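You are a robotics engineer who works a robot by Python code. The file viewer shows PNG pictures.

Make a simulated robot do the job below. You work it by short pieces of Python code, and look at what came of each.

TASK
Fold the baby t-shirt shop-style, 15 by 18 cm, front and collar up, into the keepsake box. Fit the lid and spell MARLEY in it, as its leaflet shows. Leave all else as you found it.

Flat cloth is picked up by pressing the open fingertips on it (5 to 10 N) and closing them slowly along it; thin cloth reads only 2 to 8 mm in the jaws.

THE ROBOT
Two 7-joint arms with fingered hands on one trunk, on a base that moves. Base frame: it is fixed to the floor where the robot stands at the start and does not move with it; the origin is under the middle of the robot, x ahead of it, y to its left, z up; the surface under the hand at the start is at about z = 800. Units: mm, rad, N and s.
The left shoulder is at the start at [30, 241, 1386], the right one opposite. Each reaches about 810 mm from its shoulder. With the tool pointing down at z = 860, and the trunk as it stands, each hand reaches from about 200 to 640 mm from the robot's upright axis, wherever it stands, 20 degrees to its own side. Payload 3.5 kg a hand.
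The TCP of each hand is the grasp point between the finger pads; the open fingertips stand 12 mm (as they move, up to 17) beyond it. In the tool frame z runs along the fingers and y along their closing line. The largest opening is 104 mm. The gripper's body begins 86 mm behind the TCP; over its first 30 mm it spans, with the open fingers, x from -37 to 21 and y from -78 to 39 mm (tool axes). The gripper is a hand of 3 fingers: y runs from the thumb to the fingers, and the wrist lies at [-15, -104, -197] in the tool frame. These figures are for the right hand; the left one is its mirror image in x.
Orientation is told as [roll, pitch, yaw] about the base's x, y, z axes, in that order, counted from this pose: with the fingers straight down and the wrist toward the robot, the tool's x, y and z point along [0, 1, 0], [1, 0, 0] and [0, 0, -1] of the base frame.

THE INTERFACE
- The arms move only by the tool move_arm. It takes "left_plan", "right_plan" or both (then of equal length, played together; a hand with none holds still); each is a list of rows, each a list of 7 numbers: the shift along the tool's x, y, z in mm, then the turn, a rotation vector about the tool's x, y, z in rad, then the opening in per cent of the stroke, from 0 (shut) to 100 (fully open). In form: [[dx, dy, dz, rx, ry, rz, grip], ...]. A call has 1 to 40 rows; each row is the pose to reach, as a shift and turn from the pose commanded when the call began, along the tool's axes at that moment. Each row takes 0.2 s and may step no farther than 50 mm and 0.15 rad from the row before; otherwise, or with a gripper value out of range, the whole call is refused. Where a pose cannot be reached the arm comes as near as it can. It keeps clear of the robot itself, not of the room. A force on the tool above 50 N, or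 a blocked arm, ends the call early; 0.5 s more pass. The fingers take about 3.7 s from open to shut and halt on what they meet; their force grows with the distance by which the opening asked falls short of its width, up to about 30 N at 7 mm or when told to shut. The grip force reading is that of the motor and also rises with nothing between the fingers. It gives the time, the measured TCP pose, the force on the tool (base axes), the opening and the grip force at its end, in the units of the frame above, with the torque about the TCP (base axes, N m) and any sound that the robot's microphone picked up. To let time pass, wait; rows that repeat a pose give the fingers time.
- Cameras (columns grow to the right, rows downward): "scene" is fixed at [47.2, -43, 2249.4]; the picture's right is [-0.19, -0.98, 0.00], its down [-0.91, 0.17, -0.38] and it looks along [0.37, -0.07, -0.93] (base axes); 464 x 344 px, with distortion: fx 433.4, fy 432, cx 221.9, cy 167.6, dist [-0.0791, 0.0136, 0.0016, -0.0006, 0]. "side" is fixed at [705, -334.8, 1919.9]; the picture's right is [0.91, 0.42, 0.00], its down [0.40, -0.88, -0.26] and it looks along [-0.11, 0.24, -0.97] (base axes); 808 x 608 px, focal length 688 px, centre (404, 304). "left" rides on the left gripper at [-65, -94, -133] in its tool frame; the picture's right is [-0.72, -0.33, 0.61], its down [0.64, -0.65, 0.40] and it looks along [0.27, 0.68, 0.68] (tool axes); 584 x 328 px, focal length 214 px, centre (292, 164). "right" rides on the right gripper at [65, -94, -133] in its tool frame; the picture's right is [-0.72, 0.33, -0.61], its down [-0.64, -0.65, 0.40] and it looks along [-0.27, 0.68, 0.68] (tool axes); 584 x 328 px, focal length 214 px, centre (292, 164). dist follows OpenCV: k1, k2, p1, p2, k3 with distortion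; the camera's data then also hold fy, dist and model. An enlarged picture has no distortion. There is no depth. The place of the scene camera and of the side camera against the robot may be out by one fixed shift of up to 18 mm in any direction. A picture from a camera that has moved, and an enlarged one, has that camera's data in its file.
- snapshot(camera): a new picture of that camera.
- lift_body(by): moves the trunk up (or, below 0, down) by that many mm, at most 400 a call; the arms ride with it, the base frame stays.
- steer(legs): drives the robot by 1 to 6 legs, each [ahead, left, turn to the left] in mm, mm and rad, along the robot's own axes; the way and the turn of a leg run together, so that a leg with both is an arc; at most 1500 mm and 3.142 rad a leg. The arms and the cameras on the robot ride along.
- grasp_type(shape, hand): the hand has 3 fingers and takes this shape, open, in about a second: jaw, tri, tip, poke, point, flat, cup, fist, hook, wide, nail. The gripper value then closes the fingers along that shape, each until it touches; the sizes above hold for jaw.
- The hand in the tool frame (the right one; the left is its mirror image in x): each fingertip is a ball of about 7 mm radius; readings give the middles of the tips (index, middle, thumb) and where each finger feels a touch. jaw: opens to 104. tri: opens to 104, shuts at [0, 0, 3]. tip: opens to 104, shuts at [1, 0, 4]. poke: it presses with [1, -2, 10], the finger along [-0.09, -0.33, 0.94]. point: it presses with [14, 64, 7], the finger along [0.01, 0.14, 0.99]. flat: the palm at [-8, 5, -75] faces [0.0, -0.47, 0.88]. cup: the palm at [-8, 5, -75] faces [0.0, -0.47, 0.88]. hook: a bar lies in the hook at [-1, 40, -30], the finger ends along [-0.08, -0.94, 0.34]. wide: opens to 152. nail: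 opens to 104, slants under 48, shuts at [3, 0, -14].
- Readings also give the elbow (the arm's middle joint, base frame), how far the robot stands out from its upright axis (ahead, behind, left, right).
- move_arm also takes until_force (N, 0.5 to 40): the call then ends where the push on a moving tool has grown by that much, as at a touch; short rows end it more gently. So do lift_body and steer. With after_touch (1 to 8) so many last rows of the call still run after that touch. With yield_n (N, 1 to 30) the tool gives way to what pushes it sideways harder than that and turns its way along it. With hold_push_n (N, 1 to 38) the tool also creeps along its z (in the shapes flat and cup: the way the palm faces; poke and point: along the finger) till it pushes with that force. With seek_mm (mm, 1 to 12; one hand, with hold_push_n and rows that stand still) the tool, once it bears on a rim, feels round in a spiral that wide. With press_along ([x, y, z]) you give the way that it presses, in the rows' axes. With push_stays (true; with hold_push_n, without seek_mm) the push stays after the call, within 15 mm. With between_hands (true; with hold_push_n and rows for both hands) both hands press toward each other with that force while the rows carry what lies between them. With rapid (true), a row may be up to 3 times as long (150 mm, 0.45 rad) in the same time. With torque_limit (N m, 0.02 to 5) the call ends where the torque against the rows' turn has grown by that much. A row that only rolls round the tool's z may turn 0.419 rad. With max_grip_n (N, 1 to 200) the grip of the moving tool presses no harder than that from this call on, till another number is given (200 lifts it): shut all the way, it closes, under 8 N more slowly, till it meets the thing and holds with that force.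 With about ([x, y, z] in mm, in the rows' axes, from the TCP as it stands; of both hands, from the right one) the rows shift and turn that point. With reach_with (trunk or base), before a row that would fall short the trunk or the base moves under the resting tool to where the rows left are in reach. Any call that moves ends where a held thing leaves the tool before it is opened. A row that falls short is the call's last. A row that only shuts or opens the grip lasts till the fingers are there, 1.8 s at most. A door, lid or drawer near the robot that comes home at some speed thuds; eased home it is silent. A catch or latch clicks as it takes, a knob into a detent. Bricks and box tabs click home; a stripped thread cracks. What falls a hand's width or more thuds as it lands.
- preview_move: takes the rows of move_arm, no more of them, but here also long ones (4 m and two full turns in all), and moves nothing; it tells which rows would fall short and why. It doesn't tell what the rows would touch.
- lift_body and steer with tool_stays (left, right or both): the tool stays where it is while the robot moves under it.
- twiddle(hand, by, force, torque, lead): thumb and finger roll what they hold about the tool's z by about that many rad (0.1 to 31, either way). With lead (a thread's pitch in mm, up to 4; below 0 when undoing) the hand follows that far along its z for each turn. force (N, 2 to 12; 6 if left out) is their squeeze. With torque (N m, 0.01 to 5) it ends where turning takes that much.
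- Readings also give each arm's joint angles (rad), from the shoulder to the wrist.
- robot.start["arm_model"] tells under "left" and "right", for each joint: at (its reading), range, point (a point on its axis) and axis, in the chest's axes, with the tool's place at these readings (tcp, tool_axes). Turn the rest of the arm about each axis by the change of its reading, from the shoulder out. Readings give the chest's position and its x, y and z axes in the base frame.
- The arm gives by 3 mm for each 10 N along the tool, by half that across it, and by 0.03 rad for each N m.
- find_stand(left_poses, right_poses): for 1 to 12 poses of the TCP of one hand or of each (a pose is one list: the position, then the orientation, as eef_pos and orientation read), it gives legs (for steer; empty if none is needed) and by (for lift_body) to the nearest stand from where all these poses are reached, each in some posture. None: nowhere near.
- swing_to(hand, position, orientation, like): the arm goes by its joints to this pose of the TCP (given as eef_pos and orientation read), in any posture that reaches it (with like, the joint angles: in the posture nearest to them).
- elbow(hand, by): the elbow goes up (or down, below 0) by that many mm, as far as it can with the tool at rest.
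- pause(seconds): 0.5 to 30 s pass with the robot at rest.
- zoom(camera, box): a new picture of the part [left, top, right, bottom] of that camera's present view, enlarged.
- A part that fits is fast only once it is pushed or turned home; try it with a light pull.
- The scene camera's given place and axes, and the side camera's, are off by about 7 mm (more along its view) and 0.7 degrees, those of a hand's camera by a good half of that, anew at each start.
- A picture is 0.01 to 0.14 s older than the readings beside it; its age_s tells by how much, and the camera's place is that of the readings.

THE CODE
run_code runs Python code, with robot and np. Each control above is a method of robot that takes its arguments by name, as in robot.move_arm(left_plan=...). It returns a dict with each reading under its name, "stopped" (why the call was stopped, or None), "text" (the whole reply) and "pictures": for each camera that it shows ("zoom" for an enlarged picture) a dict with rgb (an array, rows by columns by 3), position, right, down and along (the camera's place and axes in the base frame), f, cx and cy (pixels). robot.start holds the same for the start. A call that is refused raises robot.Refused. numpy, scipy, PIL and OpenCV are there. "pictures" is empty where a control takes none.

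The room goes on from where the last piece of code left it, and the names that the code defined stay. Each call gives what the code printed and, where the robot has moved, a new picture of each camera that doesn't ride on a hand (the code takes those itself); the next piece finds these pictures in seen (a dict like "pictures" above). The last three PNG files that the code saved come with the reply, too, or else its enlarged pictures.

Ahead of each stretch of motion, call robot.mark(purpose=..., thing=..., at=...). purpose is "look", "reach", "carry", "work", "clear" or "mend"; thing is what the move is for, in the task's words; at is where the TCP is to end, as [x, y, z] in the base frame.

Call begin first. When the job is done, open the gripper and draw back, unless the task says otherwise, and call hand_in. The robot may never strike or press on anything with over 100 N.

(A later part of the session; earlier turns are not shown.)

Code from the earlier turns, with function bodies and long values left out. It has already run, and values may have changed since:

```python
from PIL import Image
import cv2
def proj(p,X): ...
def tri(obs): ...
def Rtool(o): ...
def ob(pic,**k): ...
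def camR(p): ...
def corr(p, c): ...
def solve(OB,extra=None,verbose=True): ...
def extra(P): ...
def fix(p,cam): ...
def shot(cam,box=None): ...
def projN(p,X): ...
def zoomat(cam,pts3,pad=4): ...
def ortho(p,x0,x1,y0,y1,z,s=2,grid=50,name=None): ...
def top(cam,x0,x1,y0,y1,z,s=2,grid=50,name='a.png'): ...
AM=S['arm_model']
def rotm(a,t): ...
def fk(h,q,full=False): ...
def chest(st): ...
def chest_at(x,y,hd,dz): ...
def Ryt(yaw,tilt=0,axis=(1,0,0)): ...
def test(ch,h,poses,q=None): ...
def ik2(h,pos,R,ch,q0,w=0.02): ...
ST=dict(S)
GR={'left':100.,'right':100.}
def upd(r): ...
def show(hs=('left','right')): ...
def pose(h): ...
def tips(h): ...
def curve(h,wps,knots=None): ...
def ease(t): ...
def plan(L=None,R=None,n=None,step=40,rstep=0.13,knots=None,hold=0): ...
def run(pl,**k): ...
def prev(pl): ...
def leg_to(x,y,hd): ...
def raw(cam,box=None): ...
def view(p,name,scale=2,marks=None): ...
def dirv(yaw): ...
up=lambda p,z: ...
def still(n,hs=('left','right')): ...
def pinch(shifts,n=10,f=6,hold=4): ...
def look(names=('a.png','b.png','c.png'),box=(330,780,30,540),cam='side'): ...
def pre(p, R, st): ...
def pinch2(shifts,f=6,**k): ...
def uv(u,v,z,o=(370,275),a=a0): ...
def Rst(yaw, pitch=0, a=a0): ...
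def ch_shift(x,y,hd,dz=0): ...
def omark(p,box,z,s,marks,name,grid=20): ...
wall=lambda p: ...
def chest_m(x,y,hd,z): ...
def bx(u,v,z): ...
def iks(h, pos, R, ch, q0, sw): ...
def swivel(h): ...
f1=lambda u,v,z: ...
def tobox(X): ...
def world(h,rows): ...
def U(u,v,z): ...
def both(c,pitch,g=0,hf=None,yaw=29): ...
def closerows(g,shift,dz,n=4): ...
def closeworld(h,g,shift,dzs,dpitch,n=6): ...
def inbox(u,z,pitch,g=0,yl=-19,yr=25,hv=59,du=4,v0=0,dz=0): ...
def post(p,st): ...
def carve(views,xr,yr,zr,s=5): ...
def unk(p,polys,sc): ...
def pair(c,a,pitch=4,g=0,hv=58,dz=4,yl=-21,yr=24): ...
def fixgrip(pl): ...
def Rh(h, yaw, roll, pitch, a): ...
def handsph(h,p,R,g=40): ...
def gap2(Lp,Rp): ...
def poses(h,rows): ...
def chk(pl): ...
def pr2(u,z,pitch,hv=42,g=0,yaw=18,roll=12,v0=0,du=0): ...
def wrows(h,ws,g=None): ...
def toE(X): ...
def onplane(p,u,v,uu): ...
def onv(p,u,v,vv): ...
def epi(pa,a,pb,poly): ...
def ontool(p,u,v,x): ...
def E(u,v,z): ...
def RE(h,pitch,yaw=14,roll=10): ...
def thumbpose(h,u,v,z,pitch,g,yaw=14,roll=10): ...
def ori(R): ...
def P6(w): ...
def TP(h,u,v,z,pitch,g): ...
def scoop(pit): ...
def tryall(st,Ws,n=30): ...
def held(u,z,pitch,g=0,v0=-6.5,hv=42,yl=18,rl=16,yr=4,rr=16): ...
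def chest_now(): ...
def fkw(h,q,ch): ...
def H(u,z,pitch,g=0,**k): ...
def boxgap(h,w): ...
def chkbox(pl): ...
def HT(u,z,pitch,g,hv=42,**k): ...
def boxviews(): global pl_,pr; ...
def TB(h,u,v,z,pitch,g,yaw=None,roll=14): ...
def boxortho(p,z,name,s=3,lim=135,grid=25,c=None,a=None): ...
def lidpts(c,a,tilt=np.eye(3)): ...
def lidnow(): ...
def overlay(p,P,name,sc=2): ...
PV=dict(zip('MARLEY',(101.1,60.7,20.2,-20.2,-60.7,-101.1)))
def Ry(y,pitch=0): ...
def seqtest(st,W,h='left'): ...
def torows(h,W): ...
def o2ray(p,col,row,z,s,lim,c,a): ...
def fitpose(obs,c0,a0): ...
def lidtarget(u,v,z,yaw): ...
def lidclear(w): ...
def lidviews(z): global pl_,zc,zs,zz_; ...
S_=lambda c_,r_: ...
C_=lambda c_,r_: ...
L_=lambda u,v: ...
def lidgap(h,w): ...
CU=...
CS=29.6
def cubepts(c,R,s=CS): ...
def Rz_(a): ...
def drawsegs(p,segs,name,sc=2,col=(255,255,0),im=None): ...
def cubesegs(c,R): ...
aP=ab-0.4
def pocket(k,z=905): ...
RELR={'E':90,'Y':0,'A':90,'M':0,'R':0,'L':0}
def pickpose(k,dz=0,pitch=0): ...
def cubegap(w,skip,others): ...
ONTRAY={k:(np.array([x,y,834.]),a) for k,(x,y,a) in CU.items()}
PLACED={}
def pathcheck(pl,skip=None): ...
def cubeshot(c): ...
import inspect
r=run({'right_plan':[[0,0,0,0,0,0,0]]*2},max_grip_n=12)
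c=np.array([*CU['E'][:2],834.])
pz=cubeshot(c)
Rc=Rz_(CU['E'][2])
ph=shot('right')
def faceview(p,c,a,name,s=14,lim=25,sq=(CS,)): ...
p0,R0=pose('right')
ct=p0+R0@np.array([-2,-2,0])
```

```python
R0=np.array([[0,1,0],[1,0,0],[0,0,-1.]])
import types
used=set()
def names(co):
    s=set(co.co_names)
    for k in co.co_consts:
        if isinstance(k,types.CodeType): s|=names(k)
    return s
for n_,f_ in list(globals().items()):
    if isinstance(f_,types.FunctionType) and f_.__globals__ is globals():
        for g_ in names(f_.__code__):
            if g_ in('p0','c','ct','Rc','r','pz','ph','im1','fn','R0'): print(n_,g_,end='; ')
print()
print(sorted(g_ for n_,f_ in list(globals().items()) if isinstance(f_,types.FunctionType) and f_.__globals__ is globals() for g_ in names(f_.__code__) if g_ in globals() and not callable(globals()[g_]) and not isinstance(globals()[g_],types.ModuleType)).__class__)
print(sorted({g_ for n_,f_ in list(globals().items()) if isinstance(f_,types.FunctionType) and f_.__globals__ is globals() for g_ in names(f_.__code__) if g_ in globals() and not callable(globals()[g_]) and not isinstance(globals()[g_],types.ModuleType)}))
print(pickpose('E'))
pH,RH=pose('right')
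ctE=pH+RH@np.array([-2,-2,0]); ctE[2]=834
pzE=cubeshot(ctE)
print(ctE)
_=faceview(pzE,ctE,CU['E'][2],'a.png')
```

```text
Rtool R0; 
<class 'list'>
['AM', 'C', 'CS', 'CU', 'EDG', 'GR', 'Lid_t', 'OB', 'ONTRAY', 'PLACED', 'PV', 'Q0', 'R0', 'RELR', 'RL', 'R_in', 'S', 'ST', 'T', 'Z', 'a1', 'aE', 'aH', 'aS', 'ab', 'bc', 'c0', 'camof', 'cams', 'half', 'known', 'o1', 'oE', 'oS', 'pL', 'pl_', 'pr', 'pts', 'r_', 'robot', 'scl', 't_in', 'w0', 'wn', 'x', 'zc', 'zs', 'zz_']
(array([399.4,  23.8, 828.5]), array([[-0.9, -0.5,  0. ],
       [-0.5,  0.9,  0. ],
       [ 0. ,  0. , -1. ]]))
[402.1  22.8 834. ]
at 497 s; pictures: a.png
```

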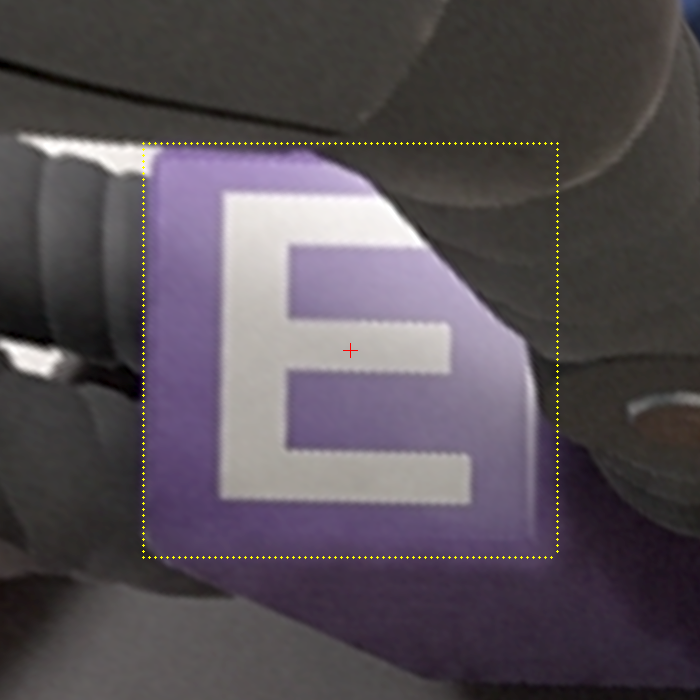

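```python
INH={}
def setinh(k,ctop,a):
    p_,R_=pose('right'); INH[k]=(R_.T@(np.array(ctop)-p_), R_.T@Rz_(a))
    print('in hand',INH[k][0].round(1),'rel',round(np.degrees(ST['right_orientation'][2])-a,1))
def cubenow(k):
    p_,R_=pose('right'); return p_+R_@INH[k][0], R_@INH[k][1]
def placepose(k,zbot,off=(0,0),da=0):
    Rc_=Rz_(aP+da); R_=Rc_@INH[k][1].T
    return pocket(k,zbot+CS)+off[0]*dirv(aP)+off[1]*dirv(aP+90)-R_@INH[k][0], R_
setinh('E',ctE+0.2*dirv(29.5)+0.3*dirv(119.5),28.6)
pE,RE=placepose('E',911); print(pE,np.degrees(ori(RE)))
pH,RH=pose('right')
Wp=[(pH+[0,0,45],RH,0),(pH+[-8,-25,115],Ry(112),0),((pH+pE)/2*[1,1,0]+[0,-20,962],Ry(96),0),(pE+[0,8,16],RE,0),(pE,RE,0)]
plE=plan(R=Wp,step=36)
pathcheck(plE,'E')
for w_ in poses('right',plE['right_plan']): print(w_[0].round(0),np.degrees(ori(w_[1])).round(0),np.round(tobox(w_[0]),0))
```

```text
in hand [-2.2 -1.7 -5.8] rel 90.9
[ 265.5 -270.6  934.8] [ 0.1  0.  80.6]
n 19 cubes {'M': np.float64(34.5), 'A': np.float64(17.5), 'R': np.float64(50.9), 'L': np.float64(21.5), 'Y': np.float64(18.0)} box 18
every row is in reach
[399.  24. 838.] [  0.   0. 120.] [-25. 254. 838.]
[399.  24. 852.] [  0.   0. 120.] [-25. 254. 852.]
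[399.  24. 869.] [  0.   0. 120.] [-25. 254. 869.]
[399.  22. 891.] [  0.   0. 118.] [-25. 252. 891.]
[397.  15. 918.] [  0.   0. 116.] [-26. 245. 918.]
[393.   3. 940.] [  0.   0. 113.] [-28. 232. 940.]
[387. -12. 947.] [  0.   0. 110.] [-30. 216. 947.]
[378. -36. 953.] [  0.   0. 107.] [-35. 192. 953.]
[366. -66. 957.] [  0.   0. 104.] [-42. 160. 957.]
[352. -99. 960.] [  0.   0. 101.] [-50. 125. 960.]
[ 338. -131.  962.] [ 0.  0. 97.] [-58.  92. 962.]
[ 325. -158.  962.] [ 0. -0. 94.] [-67.  62. 962.]
[ 307. -185.  961.] [ 0. -0. 91.] [-80.  32. 961.]
[ 291. -211.  960.] [ 0. -0. 88.] [-92.   5. 960.]
[ 277. -232.  957.] [ 0. -0. 85.] [-101.  -19.  957.]
[ 269. -248.  955.] [ 0. -0. 83.] [-107.  -36.  955.]
[ 266. -259.  952.] [ 0. -0. 81.] [-108.  -48.  952.]
[ 265. -267.  945.] [ 0.  0. 81.] [-107.  -55.  945.]
[ 265. -271.  935.] [ 0.  0. 81.] [-106.  -59.  935.]
at 497 s; pictures: scene, side
```

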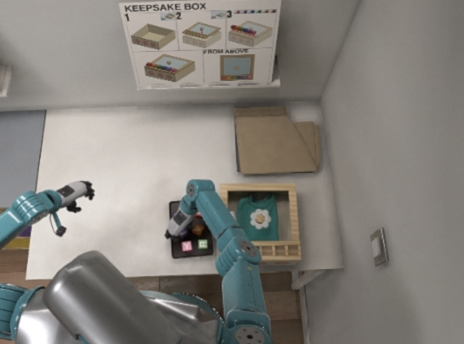

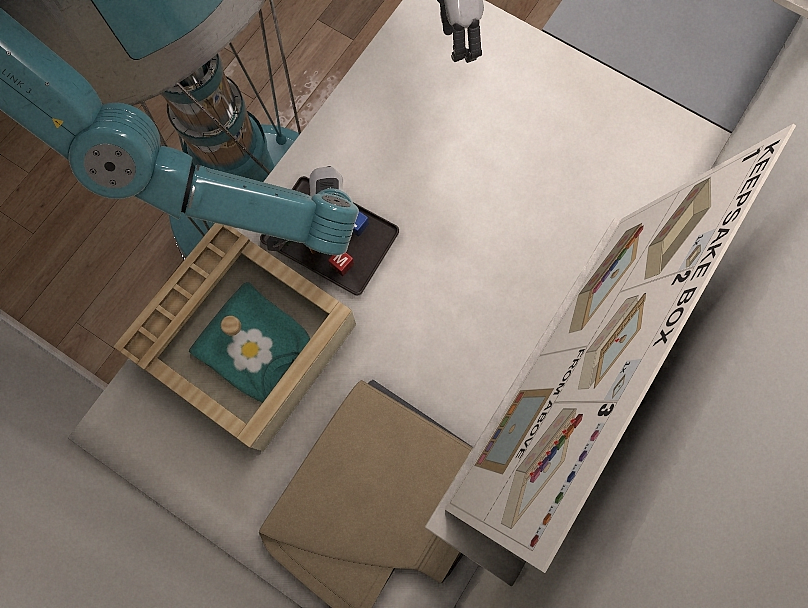

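```python
qn=np.array(ST['right_joint angles']); ch=chest_now()
for sw_ in(0,15,30,45,60):
    q_,e_,w__,Ps_=iks('right',pH,RH,ch,qn,sw_); print('now sw',sw_,round(w__),Ps_[3].round(),round(e_,1),q_.round(2))
for sw_ in(-15,0,15,30,45,60):
    q_,e_,w__,Ps_=iks('right',pE,RE,ch,qn,sw_); print('place sw',sw_,round(w__),Ps_[3].round(),'wall',round(wall(Ps_[3])),round(wall(Ps_[5])),Ps_[5].round(),round(e_,1),q_.round(2))
print(AM['right']['range'])
```

```text
now sw 0 0 [ 205.  -72. 1129.] 0.0 [ 0.6 -0.2 -0.3  0.7  0.6 -1.6 -2.1]
now sw 15 15 [ 207.  -89. 1131.] 0.0 [ 0.7 -0.2 -0.6  0.7  0.8 -1.6 -2. ]
now sw 30 30 [ 211. -104. 1137.] 0.0 [ 0.7 -0.1 -0.8  0.7  1.1 -1.5 -2. ]
now sw 45 45 [ 218. -118. 1145.] 0.0 [ 0.8 -0.1 -1.1  0.7  1.3 -1.4 -2. ]
now sw 60 60 [ 226. -128. 1156.] 0.0 [ 0.9 -0.  -1.3  0.7  1.6 -1.3 -1.9]
place sw -15 25 [  29. -229. 1091.] wall 230 120 [ 264. -376. 1132.] 0.1 [ 0.2  0.4  0.2  1.6  1.1 -2.  -1.7]
place sw 0 25 [  29. -230. 1091.] wall 230 120 [ 264. -376. 1132.] 0.1 [ 0.2  0.4  0.2  1.6  1.1 -2.  -1.7]
place sw 15 25 [  29. -230. 1091.] wall 229 120 [ 264. -376. 1132.] 0.0 [ 0.2  0.4  0.2  1.6  1.1 -2.  -1.7]
place sw 30 30 [  21. -241. 1097.] wall 217 120 [ 264. -376. 1132.] 0.0 [ 0.2  0.5  0.1  1.6  1.1 -1.9 -1.7]
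place sw 45 45 [   2. -277. 1123.] wall 179 120 [ 264. -376. 1132.] 0.0 [ 0.2  0.7 -0.1  1.6  1.3 -1.7 -1.6]
place sw 60 60 [  -7. -310. 1156.] wall 144 120 [ 264. -376. 1132.] 0.0 [ 0.2  0.8 -0.3  1.6  1.5 -1.6 -1.6]
[[-1.15192, 2.96706], [-0.40143, 2.56563], [-2.56563, 2.56563], [0.03491, 2.51327], [-2.86234, 2.86234], [-2.00713, 2.00713], [-3.00197, 3.00197]]
at 497 s; pictures: none, as the robot has not moved
```

```python
robot.mark(purpose='carry',thing='letter cube E',at=[float(x) for x in pE])
r=run(plE); show(); print('wall',wall(ST['right_elbow']))
ONTRAY.pop('E',None)
def hoverlook(k):
    cc,Rc_=cubenow(k); pk=pocket(k,905)
    p_=zoomat('right',[pk+[a,b_,z_] for a in(-32,32) for b_ in(-45,45) for z_ in(-10,38)])
    im=drawsegs(p_,cubesegs(cc,Rc_),None)
    segs=[]
    for kk in PV:
        Q=[pocket(kk,905)+Rz_(aP)@np.array([a*16.15,b_*16.15,0]) for a,b_ in((1,1),(1,-1),(-1,-1),(-1,1))]
        segs+=[(Q[i],Q[(i+1)%4]) for i in range(4)]
    drawsegs(p_,segs,'a.png',col=(0,255,255),im=im)
    f1=faceview(p_,cc,np.degrees(np.arctan2(Rc_[1,0],Rc_[0,0])),'b.png')
    pf=shot('right')
    p2=zoomat('right',[pk+[a,b_,0] for a in(-45,45) for b_ in(-60,60)])
    raw=boxortho(p2,905,None,s=8,lim=60,grid=0,c=pk,a=aP).copy(); raw=np.clip((raw/255.)**0.75*255,0,255).astype(np.uint8)
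    for kk in PV:
        dv=PV[kk]-PV[k]
        for t in np.linspace(-16.15,16.15,24):
            for u_,v_ in((t,-16.15),(t,16.15),(-16.15,t),(16.15,t)): cv2.circle(raw,(int(round((60-v_-dv)*8)),int(round((60-u_)*8))),1,(0,255,255),-1)
    Image.fromarray(raw).save('c.png')
    return p_,p2
pa,pb=hoverlook('E')
```

```text
t 501.3 stopped None base [53.6, 156.8, -0.35] chest [65.7, 151.4, 1353.9]
  left pos [498.3, 293.0, 1001.3] ori [ -0.2   0.2 -44.8] F [-0.7, -1.0, 0.5] gap 32.0 gf 0.1 
     tips [[-5.7, 23.2, 3.6], [11.6, 22.2, 4.0], [-0.6, -24.6, 2.8]] elb [273.0, 605.0, 1192.0] q [-0.02, 1.04, -0.26, 2.22, 0.79, -1.03, 0.29]
  right pos [265.3, -271.3, 934.6] ori [ 0.  -0.1 80.7] F [0.1, 0.4, 0.3] gap 24.0 gf 12.0 
     tips [[6.0, 17.5, 4.2], [-10.8, 17.4, 4.9], [-0.3, -22.0, 3.1]] elb [-5.0, -345.0, 1205.0] q [0.42, 1.03, -0.68, 1.56, 1.73, -1.32, -1.59]
wall 110.33556055255829
at 501 s; pictures: scene, side, a.png, b.png, c.png
```

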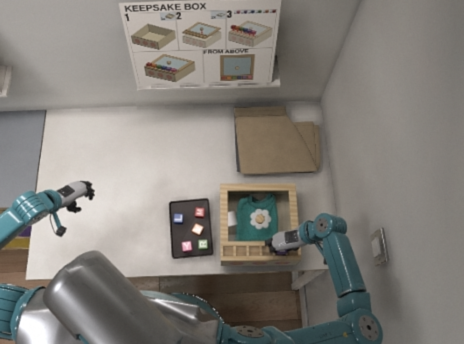

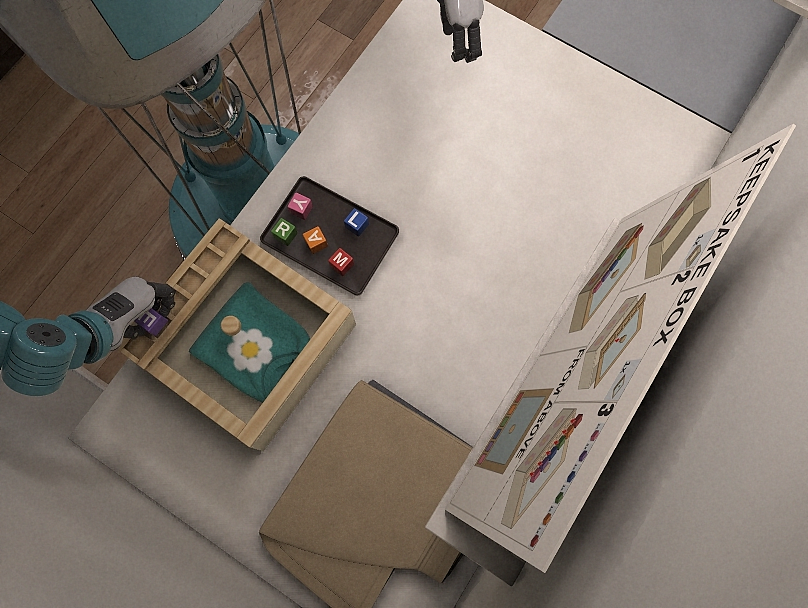

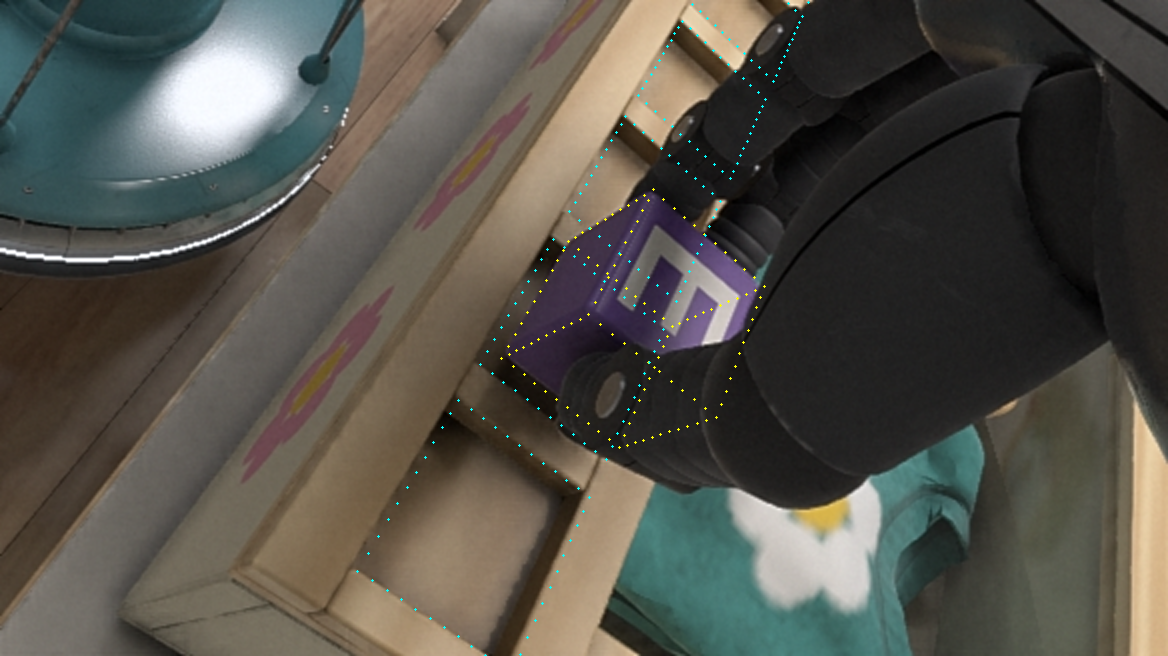

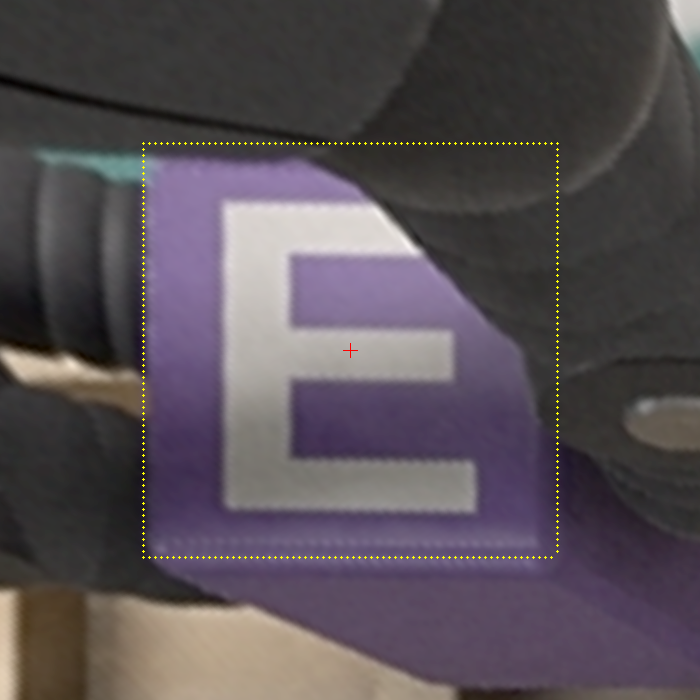

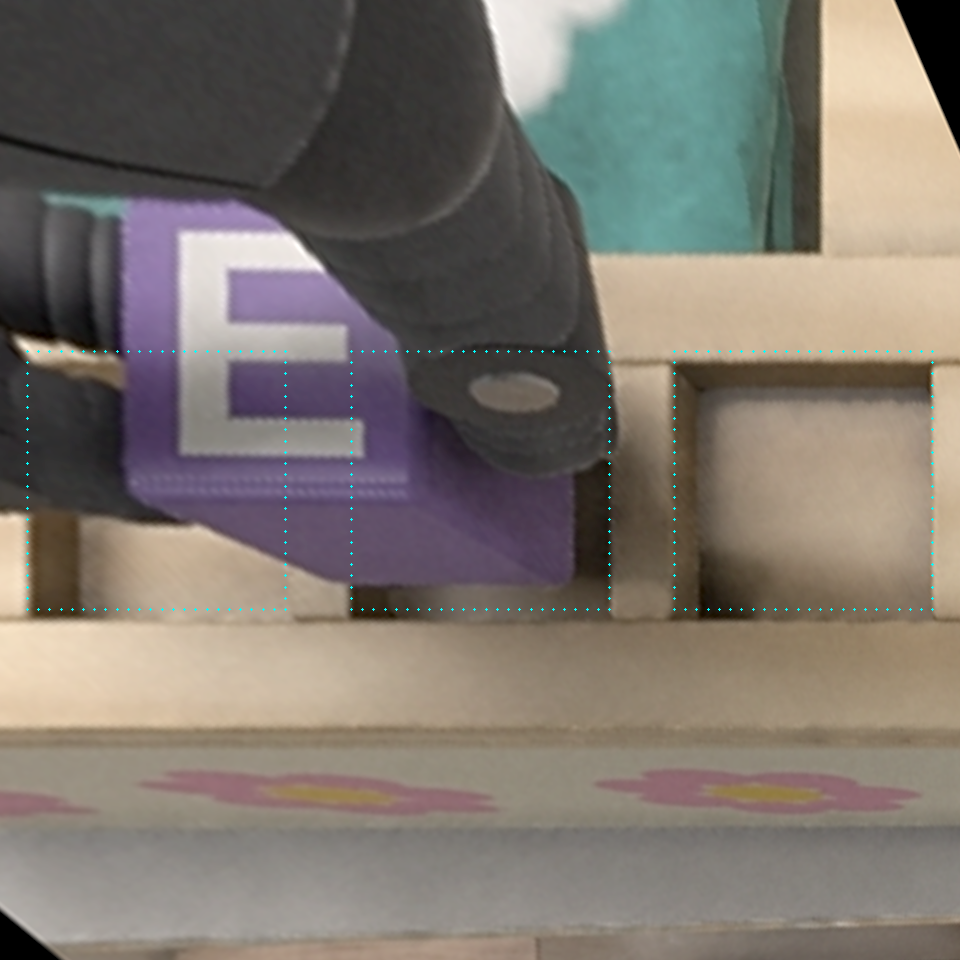

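```python
_pocket0=pocket
POFF=np.array([-1.4,0.0])
def pocket(k,z=905): return _pocket0(k,z)+POFF[0]*dirv(aP)+POFF[1]*dirv(aP+90)
def lower(k,du=0,dv=0,da=0,depth=15.5):
    p_,R_=pose('right'); pt,Rt_=placepose(k,911,(du,dv),da)
    W_=[]
    for z_ in [-2.5,-4.5]+list(-np.arange(6,depth+.1,1.5)):
        W_.append((np.array([pt[0],pt[1],pt[2]+z_]),Rt_,0))
    print('corr',(pt-p_).round(1))
    robot.mark(purpose='carry',thing='letter cube '+k,at=[float(pt[0]),float(pt[1]),float(pt[2]-13)])
    r_=run({'right_plan':torows('right',W_)},until_force=3.5); show(); print([l for l in r_['text'].split('\n') if 'sound' in l or 'heard' in l])
    print('cube bottom z',round(cubenow(k)[0][2]-CS,1)); return r_
r=lower('E',du=0.5)
pa,pb=hoverlook('E')
```

```text
corr [-0.7  0.9  0.2]
t 503.5 stopped None base [53.6, 156.8, -0.35] chest [65.7, 151.5, 1353.9]
  left pos [498.3, 293.1, 1001.3] ori [ -0.2   0.2 -44.8] F [-0.7, -1.0, 0.6] gap 32.0 gf 0.0 
     tips [[-5.7, 23.2, 3.6], [11.6, 22.2, 4.0], [-0.6, -24.6, 2.8]] elb [273.0, 605.0, 1192.0] q [-0.02, 1.04, -0.26, 2.22, 0.79, -1.03, 0.29]
  right pos [265.0, -269.8, 919.8] ori [ 0.  -0.1 80.7] F [0.2, -0.2, 2.0] gap 23.5 gf 12.1 
     tips [[6.0, 17.5, 4.2], [-10.8, 17.4, 4.9], [-0.3, -22.0, 3.1]] elb [-3.0, -341.0, 1198.0] q [0.41, 1.01, -0.69, 1.53, 1.72, -1.3, -1.62]
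[]
cube bottom z 896.0
at 503 s; pictures: scene, side, a.png, b.png, c.png
```

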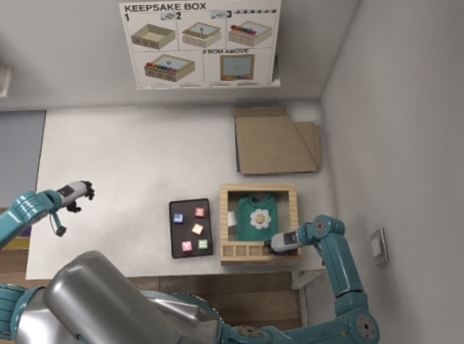

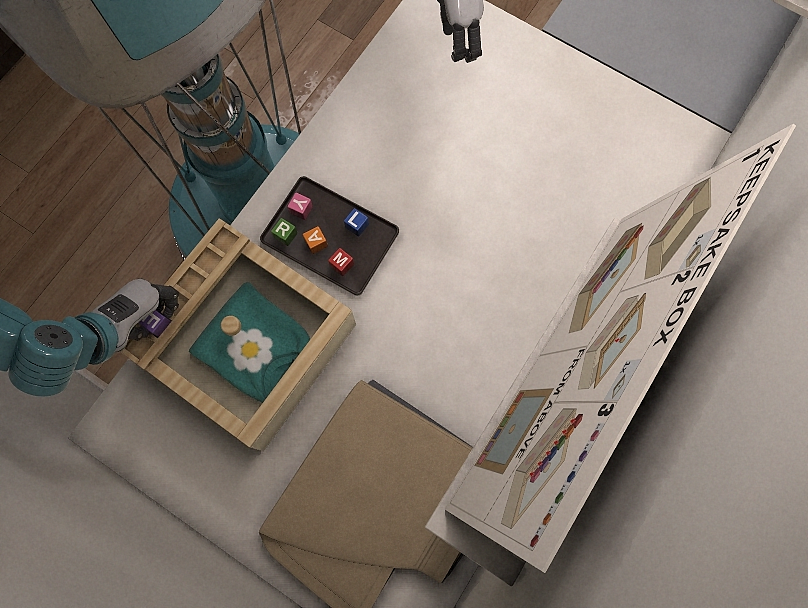

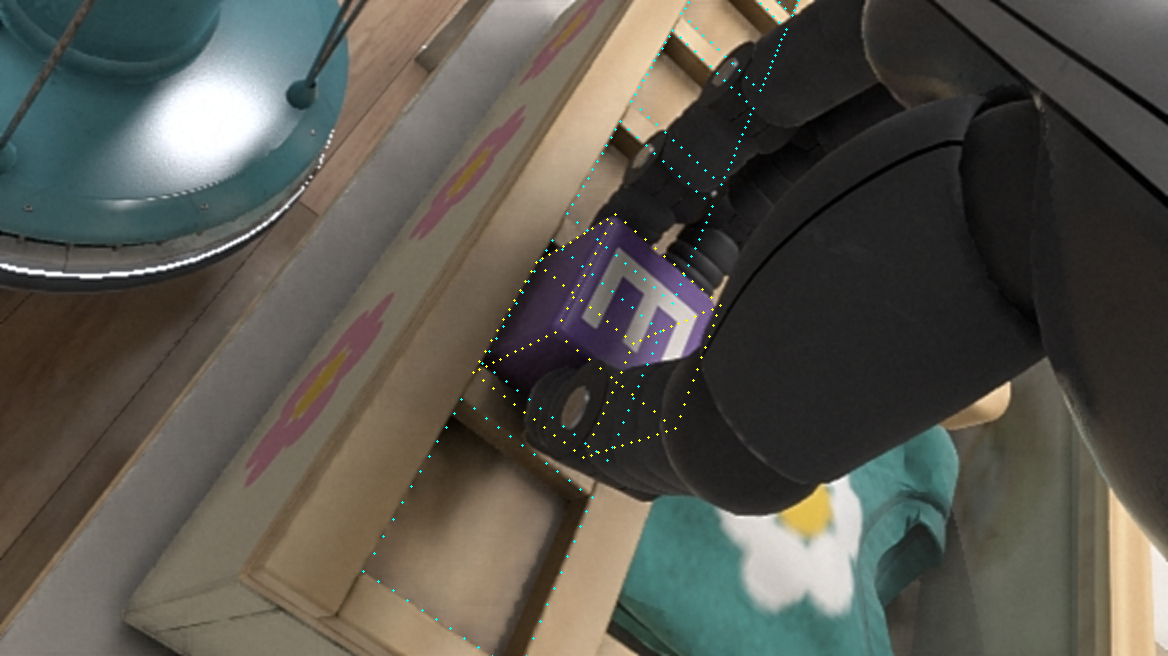

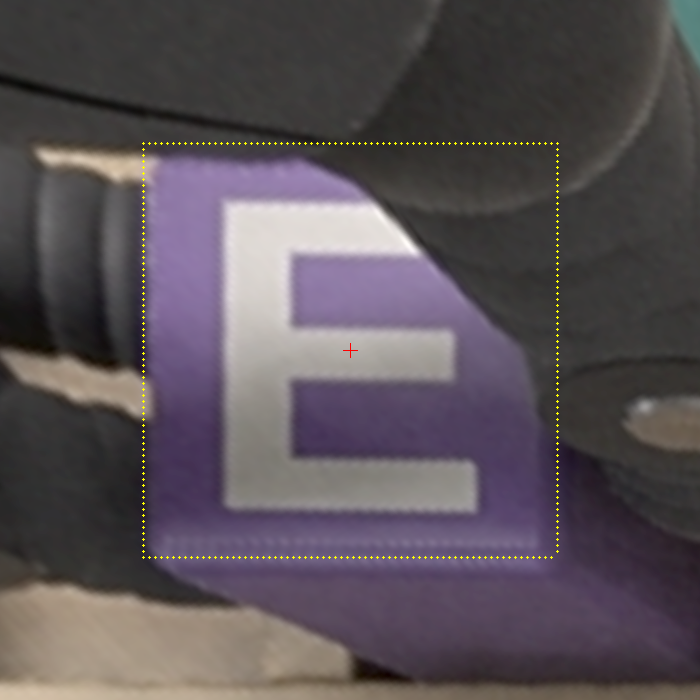

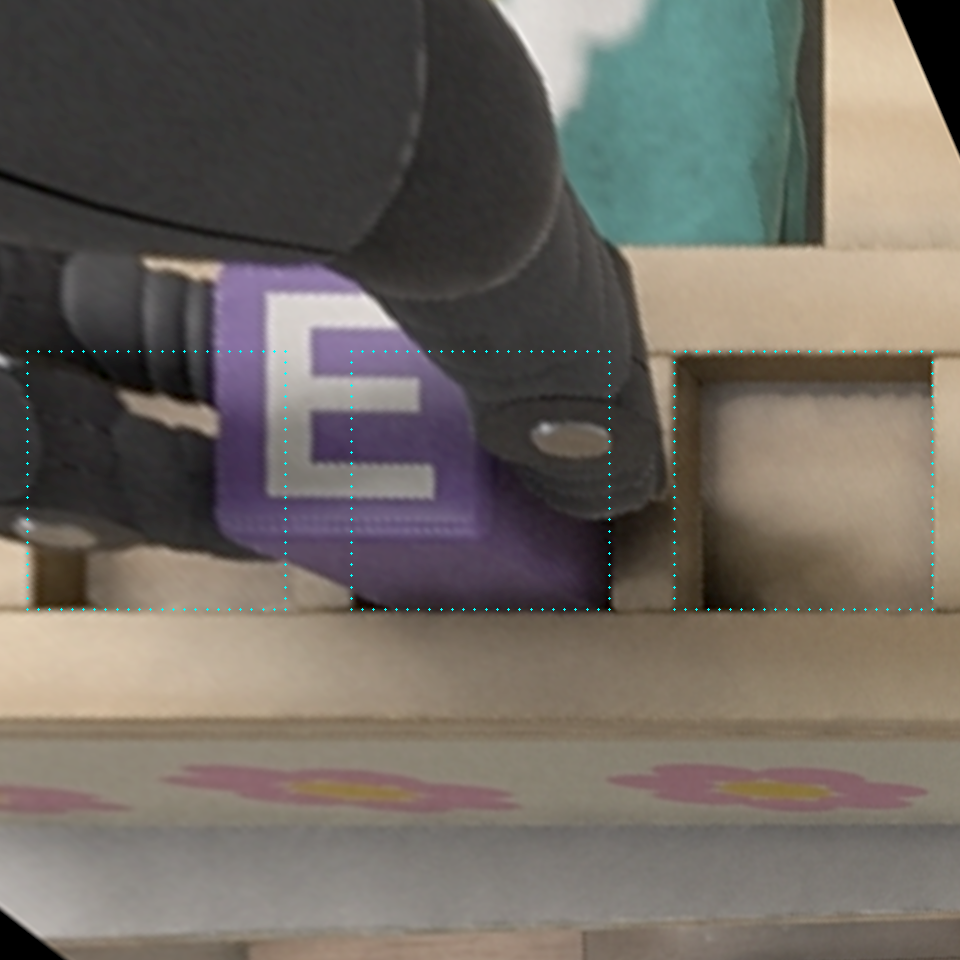

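```python
PLACED['E']=(pocket('E',925.6),aP)
def nextplan(k,gopen=38,gpick=42,pitch=0,mid=None,zs=962):
    p_,R_=pose('right'); y0=np.degrees(ST['right_orientation'][2]); pk,Rk=pickpose(k,0,pitch); y1=CU[k][2]+RELR[k]
    GR['right']=gopen
    side=np.array([pk[0]-p_[0],pk[1]-p_[1],0]); side/=np.linalg.norm(side)
    W_=[(p_+[0,0,24],R_,gopen),(p_*[1,1,0]+side*25+[0,0,zs],Ry(y0+(y1-y0)*.08),gopen),
        (pk*[1,1,0]-side*45+[0,0,zs-4],Ry(y0+(y1-y0)*.85,pitch),gpick),(pk+[0,0,60],Rk,gpick),(pk,Rk,gpick)]
    pl=plan(R=W_,step=40)
    GR['right']=0
    pl['right_plan']=[[0,0,0,0,0,0,gopen]]+pl['right_plan']
    return pl,pk
plY,pkY=nextplan('Y')
pathcheck(plY,None)
for w_ in poses('right',plY['right_plan']): print(w_[0].round(0),np.degrees(ori(w_[1])).round(0),np.round(tobox(w_[0]),0),round(w_[2]),lidgap('right',w_))
```

```text
n 21 cubes {'M': np.float64(53.4), 'A': np.float64(9.4), 'R': np.float64(27.0), 'L': np.float64(30.4), 'Y': np.float64(7.5), 'E': np.float64(3.1)} box 3
every row is in reach
[ 265. -270.  920.] [ 0. -0. 81.] [-107.  -58.  920.] 38 3
[ 265. -270.  931.] [ 0. -0. 81.] [-107.  -58.  931.] 38 15
[ 265. -270.  944.] [ 0. -0. 81.] [-107.  -58.  944.] 38 27
[ 268. -259.  957.] [ 0. -0. 77.] [-105.  -47.  957.] 38 41
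[ 274. -240.  962.] [ 0.  0. 72.] [-103.  -27.  962.] 38 45
[ 280. -220.  962.] [ 0.  0. 67.] [-101.   -7.  962.] 38 45
[ 286. -198.  962.] [ 0.  0. 61.] [-98.  16. 962.] 38 45
[ 294. -174.  962.] [ 0.  0. 54.] [-95.  41. 962.] 39 45
[ 301. -148.  961.] [ 0.  0. 47.] [-92.  68. 961.] 40 45
[ 309. -122.  961.] [ 0.  0. 40.] [-89.  96. 961.] 40 45
[317. -95. 960.] [ 0.  0. 32.] [-86. 123. 960.] 41 45
[324. -70. 960.] [ 0.  0. 25.] [-83. 149. 960.] 41 46
[331. -48. 959.] [ 0.  0. 18.] [-80. 172. 959.] 42 54
[337. -28. 958.] [ 0.  0. 11.] [-77. 192. 958.] 42 69
[343.  -8. 944.] [0. 0. 6.] [-75. 213. 944.] 42 80
[348.   8. 917.] [0. 0. 2.] [-73. 230. 917.] 42 89
[350.  15. 891.] [ 0.  0. -1.] [-72. 237. 891.] 42 94
[350.  15. 871.] [ 0.  0. -2.] [-72. 237. 871.] 42 92
[350.  15. 854.] [ 0.  0. -2.] [-72. 237. 854.] 42 86
[350.  15. 839.] [ 0.  0. -2.] [-72. 237. 839.] 42 81
[350.  15. 828.] [ 0.  0. -2.] [-72. 237. 828.] 42 78
at 503 s; pictures: scene, side
```

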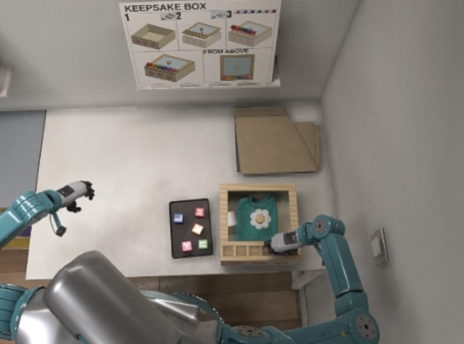

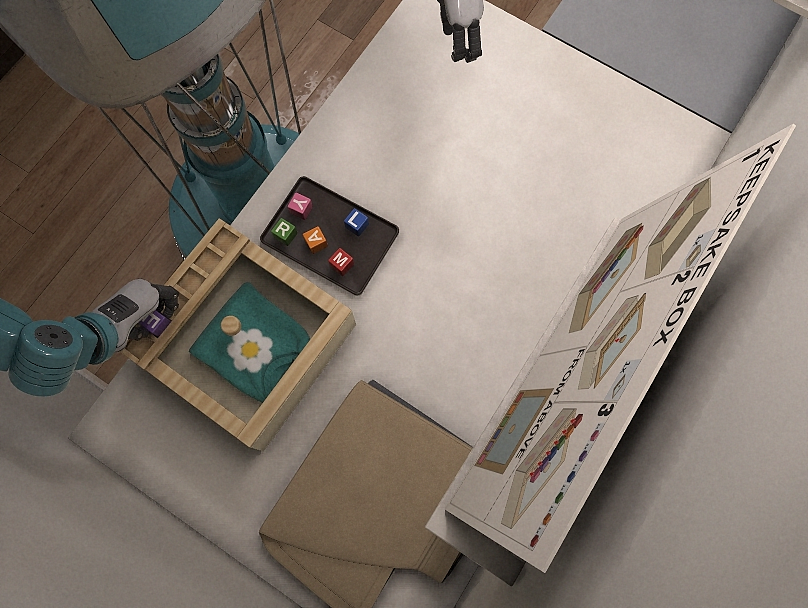

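```python
def goto_pick(k,pl,pk,prev):
    robot.mark(purpose='reach',thing='letter cube '+k,at=[float(x) for x in pk])
    r_=run(pl); show(); print('wall',round(wall(ST['right_elbow'])))
    cc=np.array([*CU[k][:2],834.]); p_=cubeshot(cc)
    drawsegs(p_,cubesegs(cc,Rz_(CU[k][2])),'a.png'); faceview(p_,cc,CU[k][2],'b.png'); railshot('c.png')
def railshot(name):
    p_=zoomat('side',[pocket(kk,z_)+u_*dirv(aP)+v_*dirv(aP+90) for kk in 'MY' for z_ in(895,930) for u_ in(-35,35) for v_ in(-35,35)])
    im=None
    segs=[]
    for kk,(cc,a) in PLACED.items(): segs+=cubesegs(cc,Rz_(a))[:4]
    for kk in PV:
        if kk in PLACED: continue
        Q=[pocket(kk,905)+Rz_(aP)@np.array([a*16.15,b_*16.15,0]) for a,b_ in((1,1),(1,-1),(-1,-1),(-1,1))]
        segs+=[(Q[i],Q[(i+1)%4]) for i in range(4)]
    drawsegs(p_,segs,name,sc=1,col=(0,255,255)); return p_
goto_pick('Y',plY,pkY,'E')
```

```text
t 508.9 stopped None base [53.6, 156.8, -0.35] chest [65.6, 151.5, 1354.2]
  left pos [498.3, 293.1, 1001.3] ori [ -0.2   0.2 -44.8] F [-0.7, -1.6, -0.4] gap 32.0 gf 0.0 
     tips [[-5.7, 23.2, 3.6], [11.6, 22.2, 4.0], [-0.6, -24.6, 2.8]] elb [273.0, 605.0, 1193.0] q [-0.02, 1.04, -0.27, 2.22, 0.79, -1.03, 0.29]
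  right pos [349.9, 14.1, 827.1] ori [-0.2  0.  -1.6] F [0.3, 0.3, 0.6] gap 42.5 gf 0.0 
     tips [[6.4, 29.3, 3.9], [-11.3, 29.2, 3.8], [-0.5, -30.5, 2.8]] elb [8.0, -142.0, 1057.0] q [0.07, 0.26, -0.9, 1.74, -0.22, -1.04, 0.7]
wall 313
at 509 s; pictures: scene, side, a.png, b.png, c.png
```

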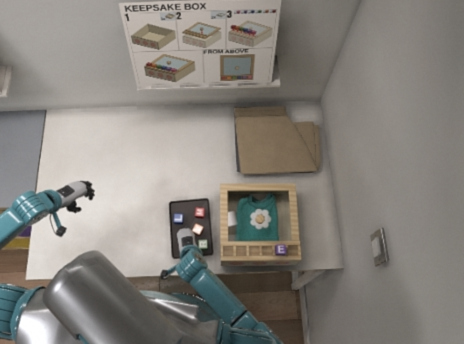

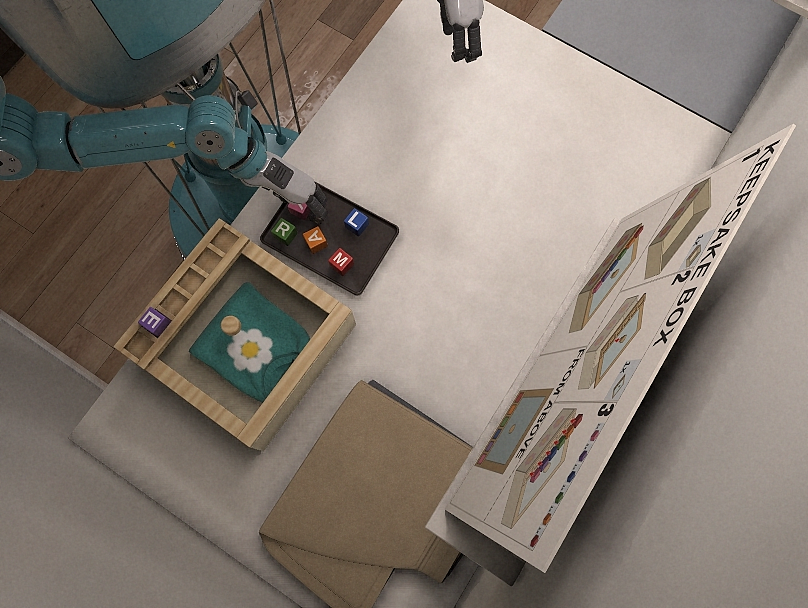

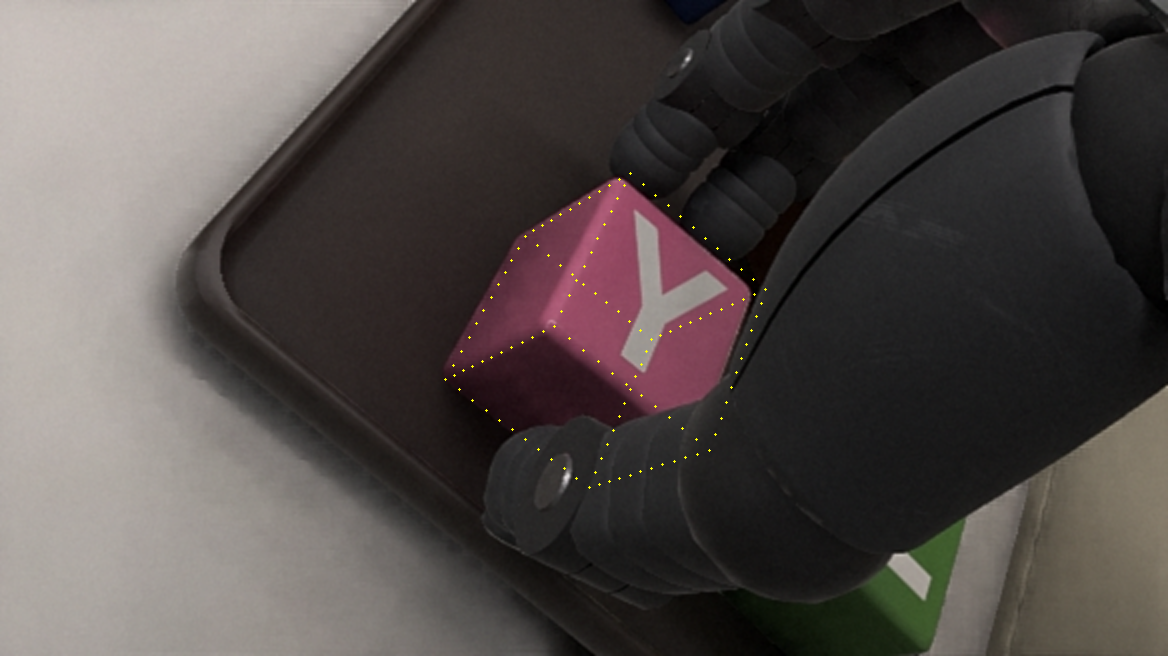

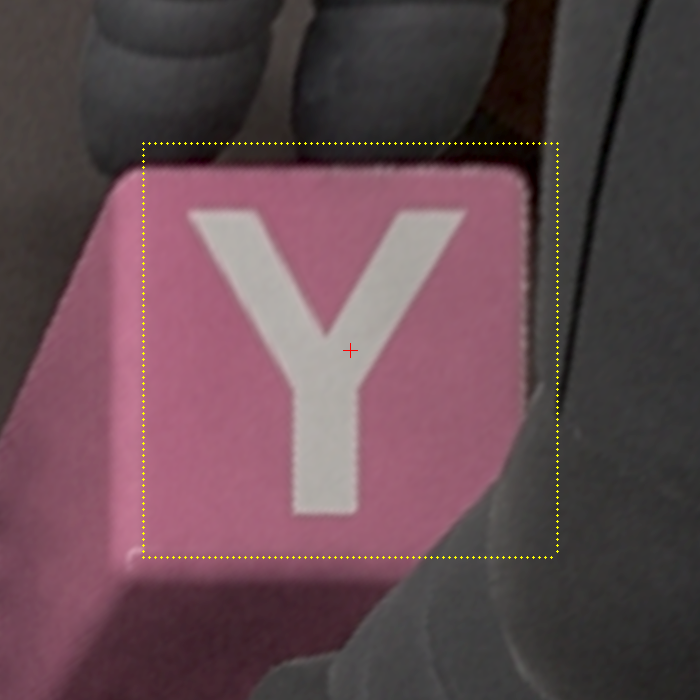

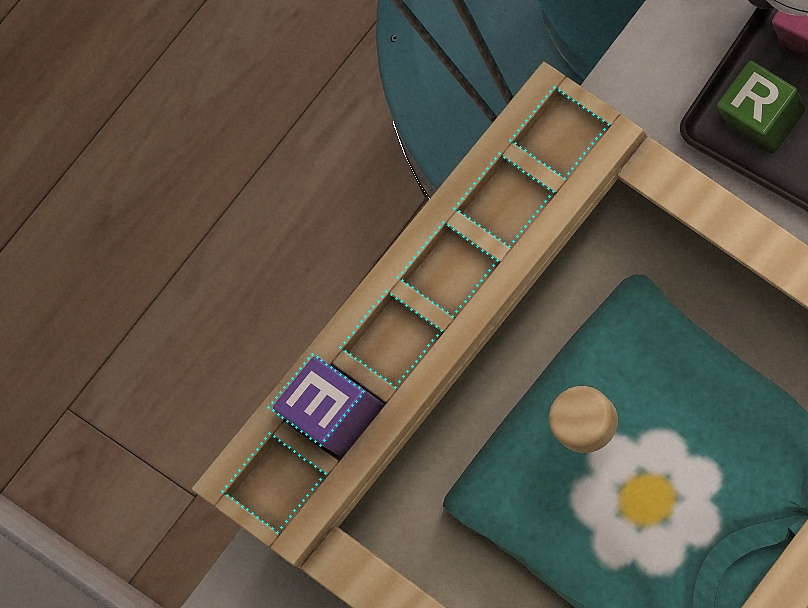

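```python
def grab(k,sh,g1=38,dyaw=0):
    robot.mark(purpose='carry',thing='letter cube '+k,at=[float(x) for x in pocket(k,920)])
    p_,R_=pose('right'); tgt=(p_+np.array(sh,float),Rz_(dyaw)@R_)
    rows=torows('right',[(*tgt,g1),(*tgt,0),(*tgt,0)])
    r_=run({'right_plan':rows},max_grip_n=12); show(); print(ST.get('right_touch'))
    p_,R_=pose('right'); cc=p_+R_@np.array([-2,-1.8,0]); cc[2]=834
    a=np.degrees(ST['right_orientation'][2])-RELR[k]
    pp=cubeshot(cc); faceview(pp,cc,a,'a.png'); print(cc,a); return cc,a,pp
ccY,aY,pp=grab('Y',(0,1.5,1.8))
```

```text
t 510.5 stopped None base [53.6, 156.8, -0.35] chest [65.6, 151.4, 1354.2]
  left pos [498.3, 293.0, 1001.3] ori [ -0.2   0.2 -44.8] F [-0.6, -1.8, -0.2] gap 32.0 gf 0.0 
     tips [[-5.7, 23.2, 3.6], [11.6, 22.2, 4.0], [-0.6, -24.6, 2.8]] elb [273.0, 605.0, 1193.0] q [-0.02, 1.04, -0.27, 2.22, 0.79, -1.03, 0.29]
  right pos [350.1, 15.6, 829.6] ori [-0.2  0.  -1.6] F [0.4, -0.1, -0.1] gap 26.0 gf 12.1 
     tips [[5.9, 18.9, 4.3], [-11.4, 19.7, 4.1], [-0.2, -21.2, 3.0]] elb [8.0, -141.0, 1056.0] q [0.07, 0.25, -0.9, 1.75, -0.22, -1.04, 0.7]
[[6.0, 13.5, 3.9], [-10.6, 14.2, 4.3], [-0.2, -16.4, 2.9]]
[348.2  13.7 834. ] -1.604281826366305
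at 511 s; pictures: scene, side, a.png
```

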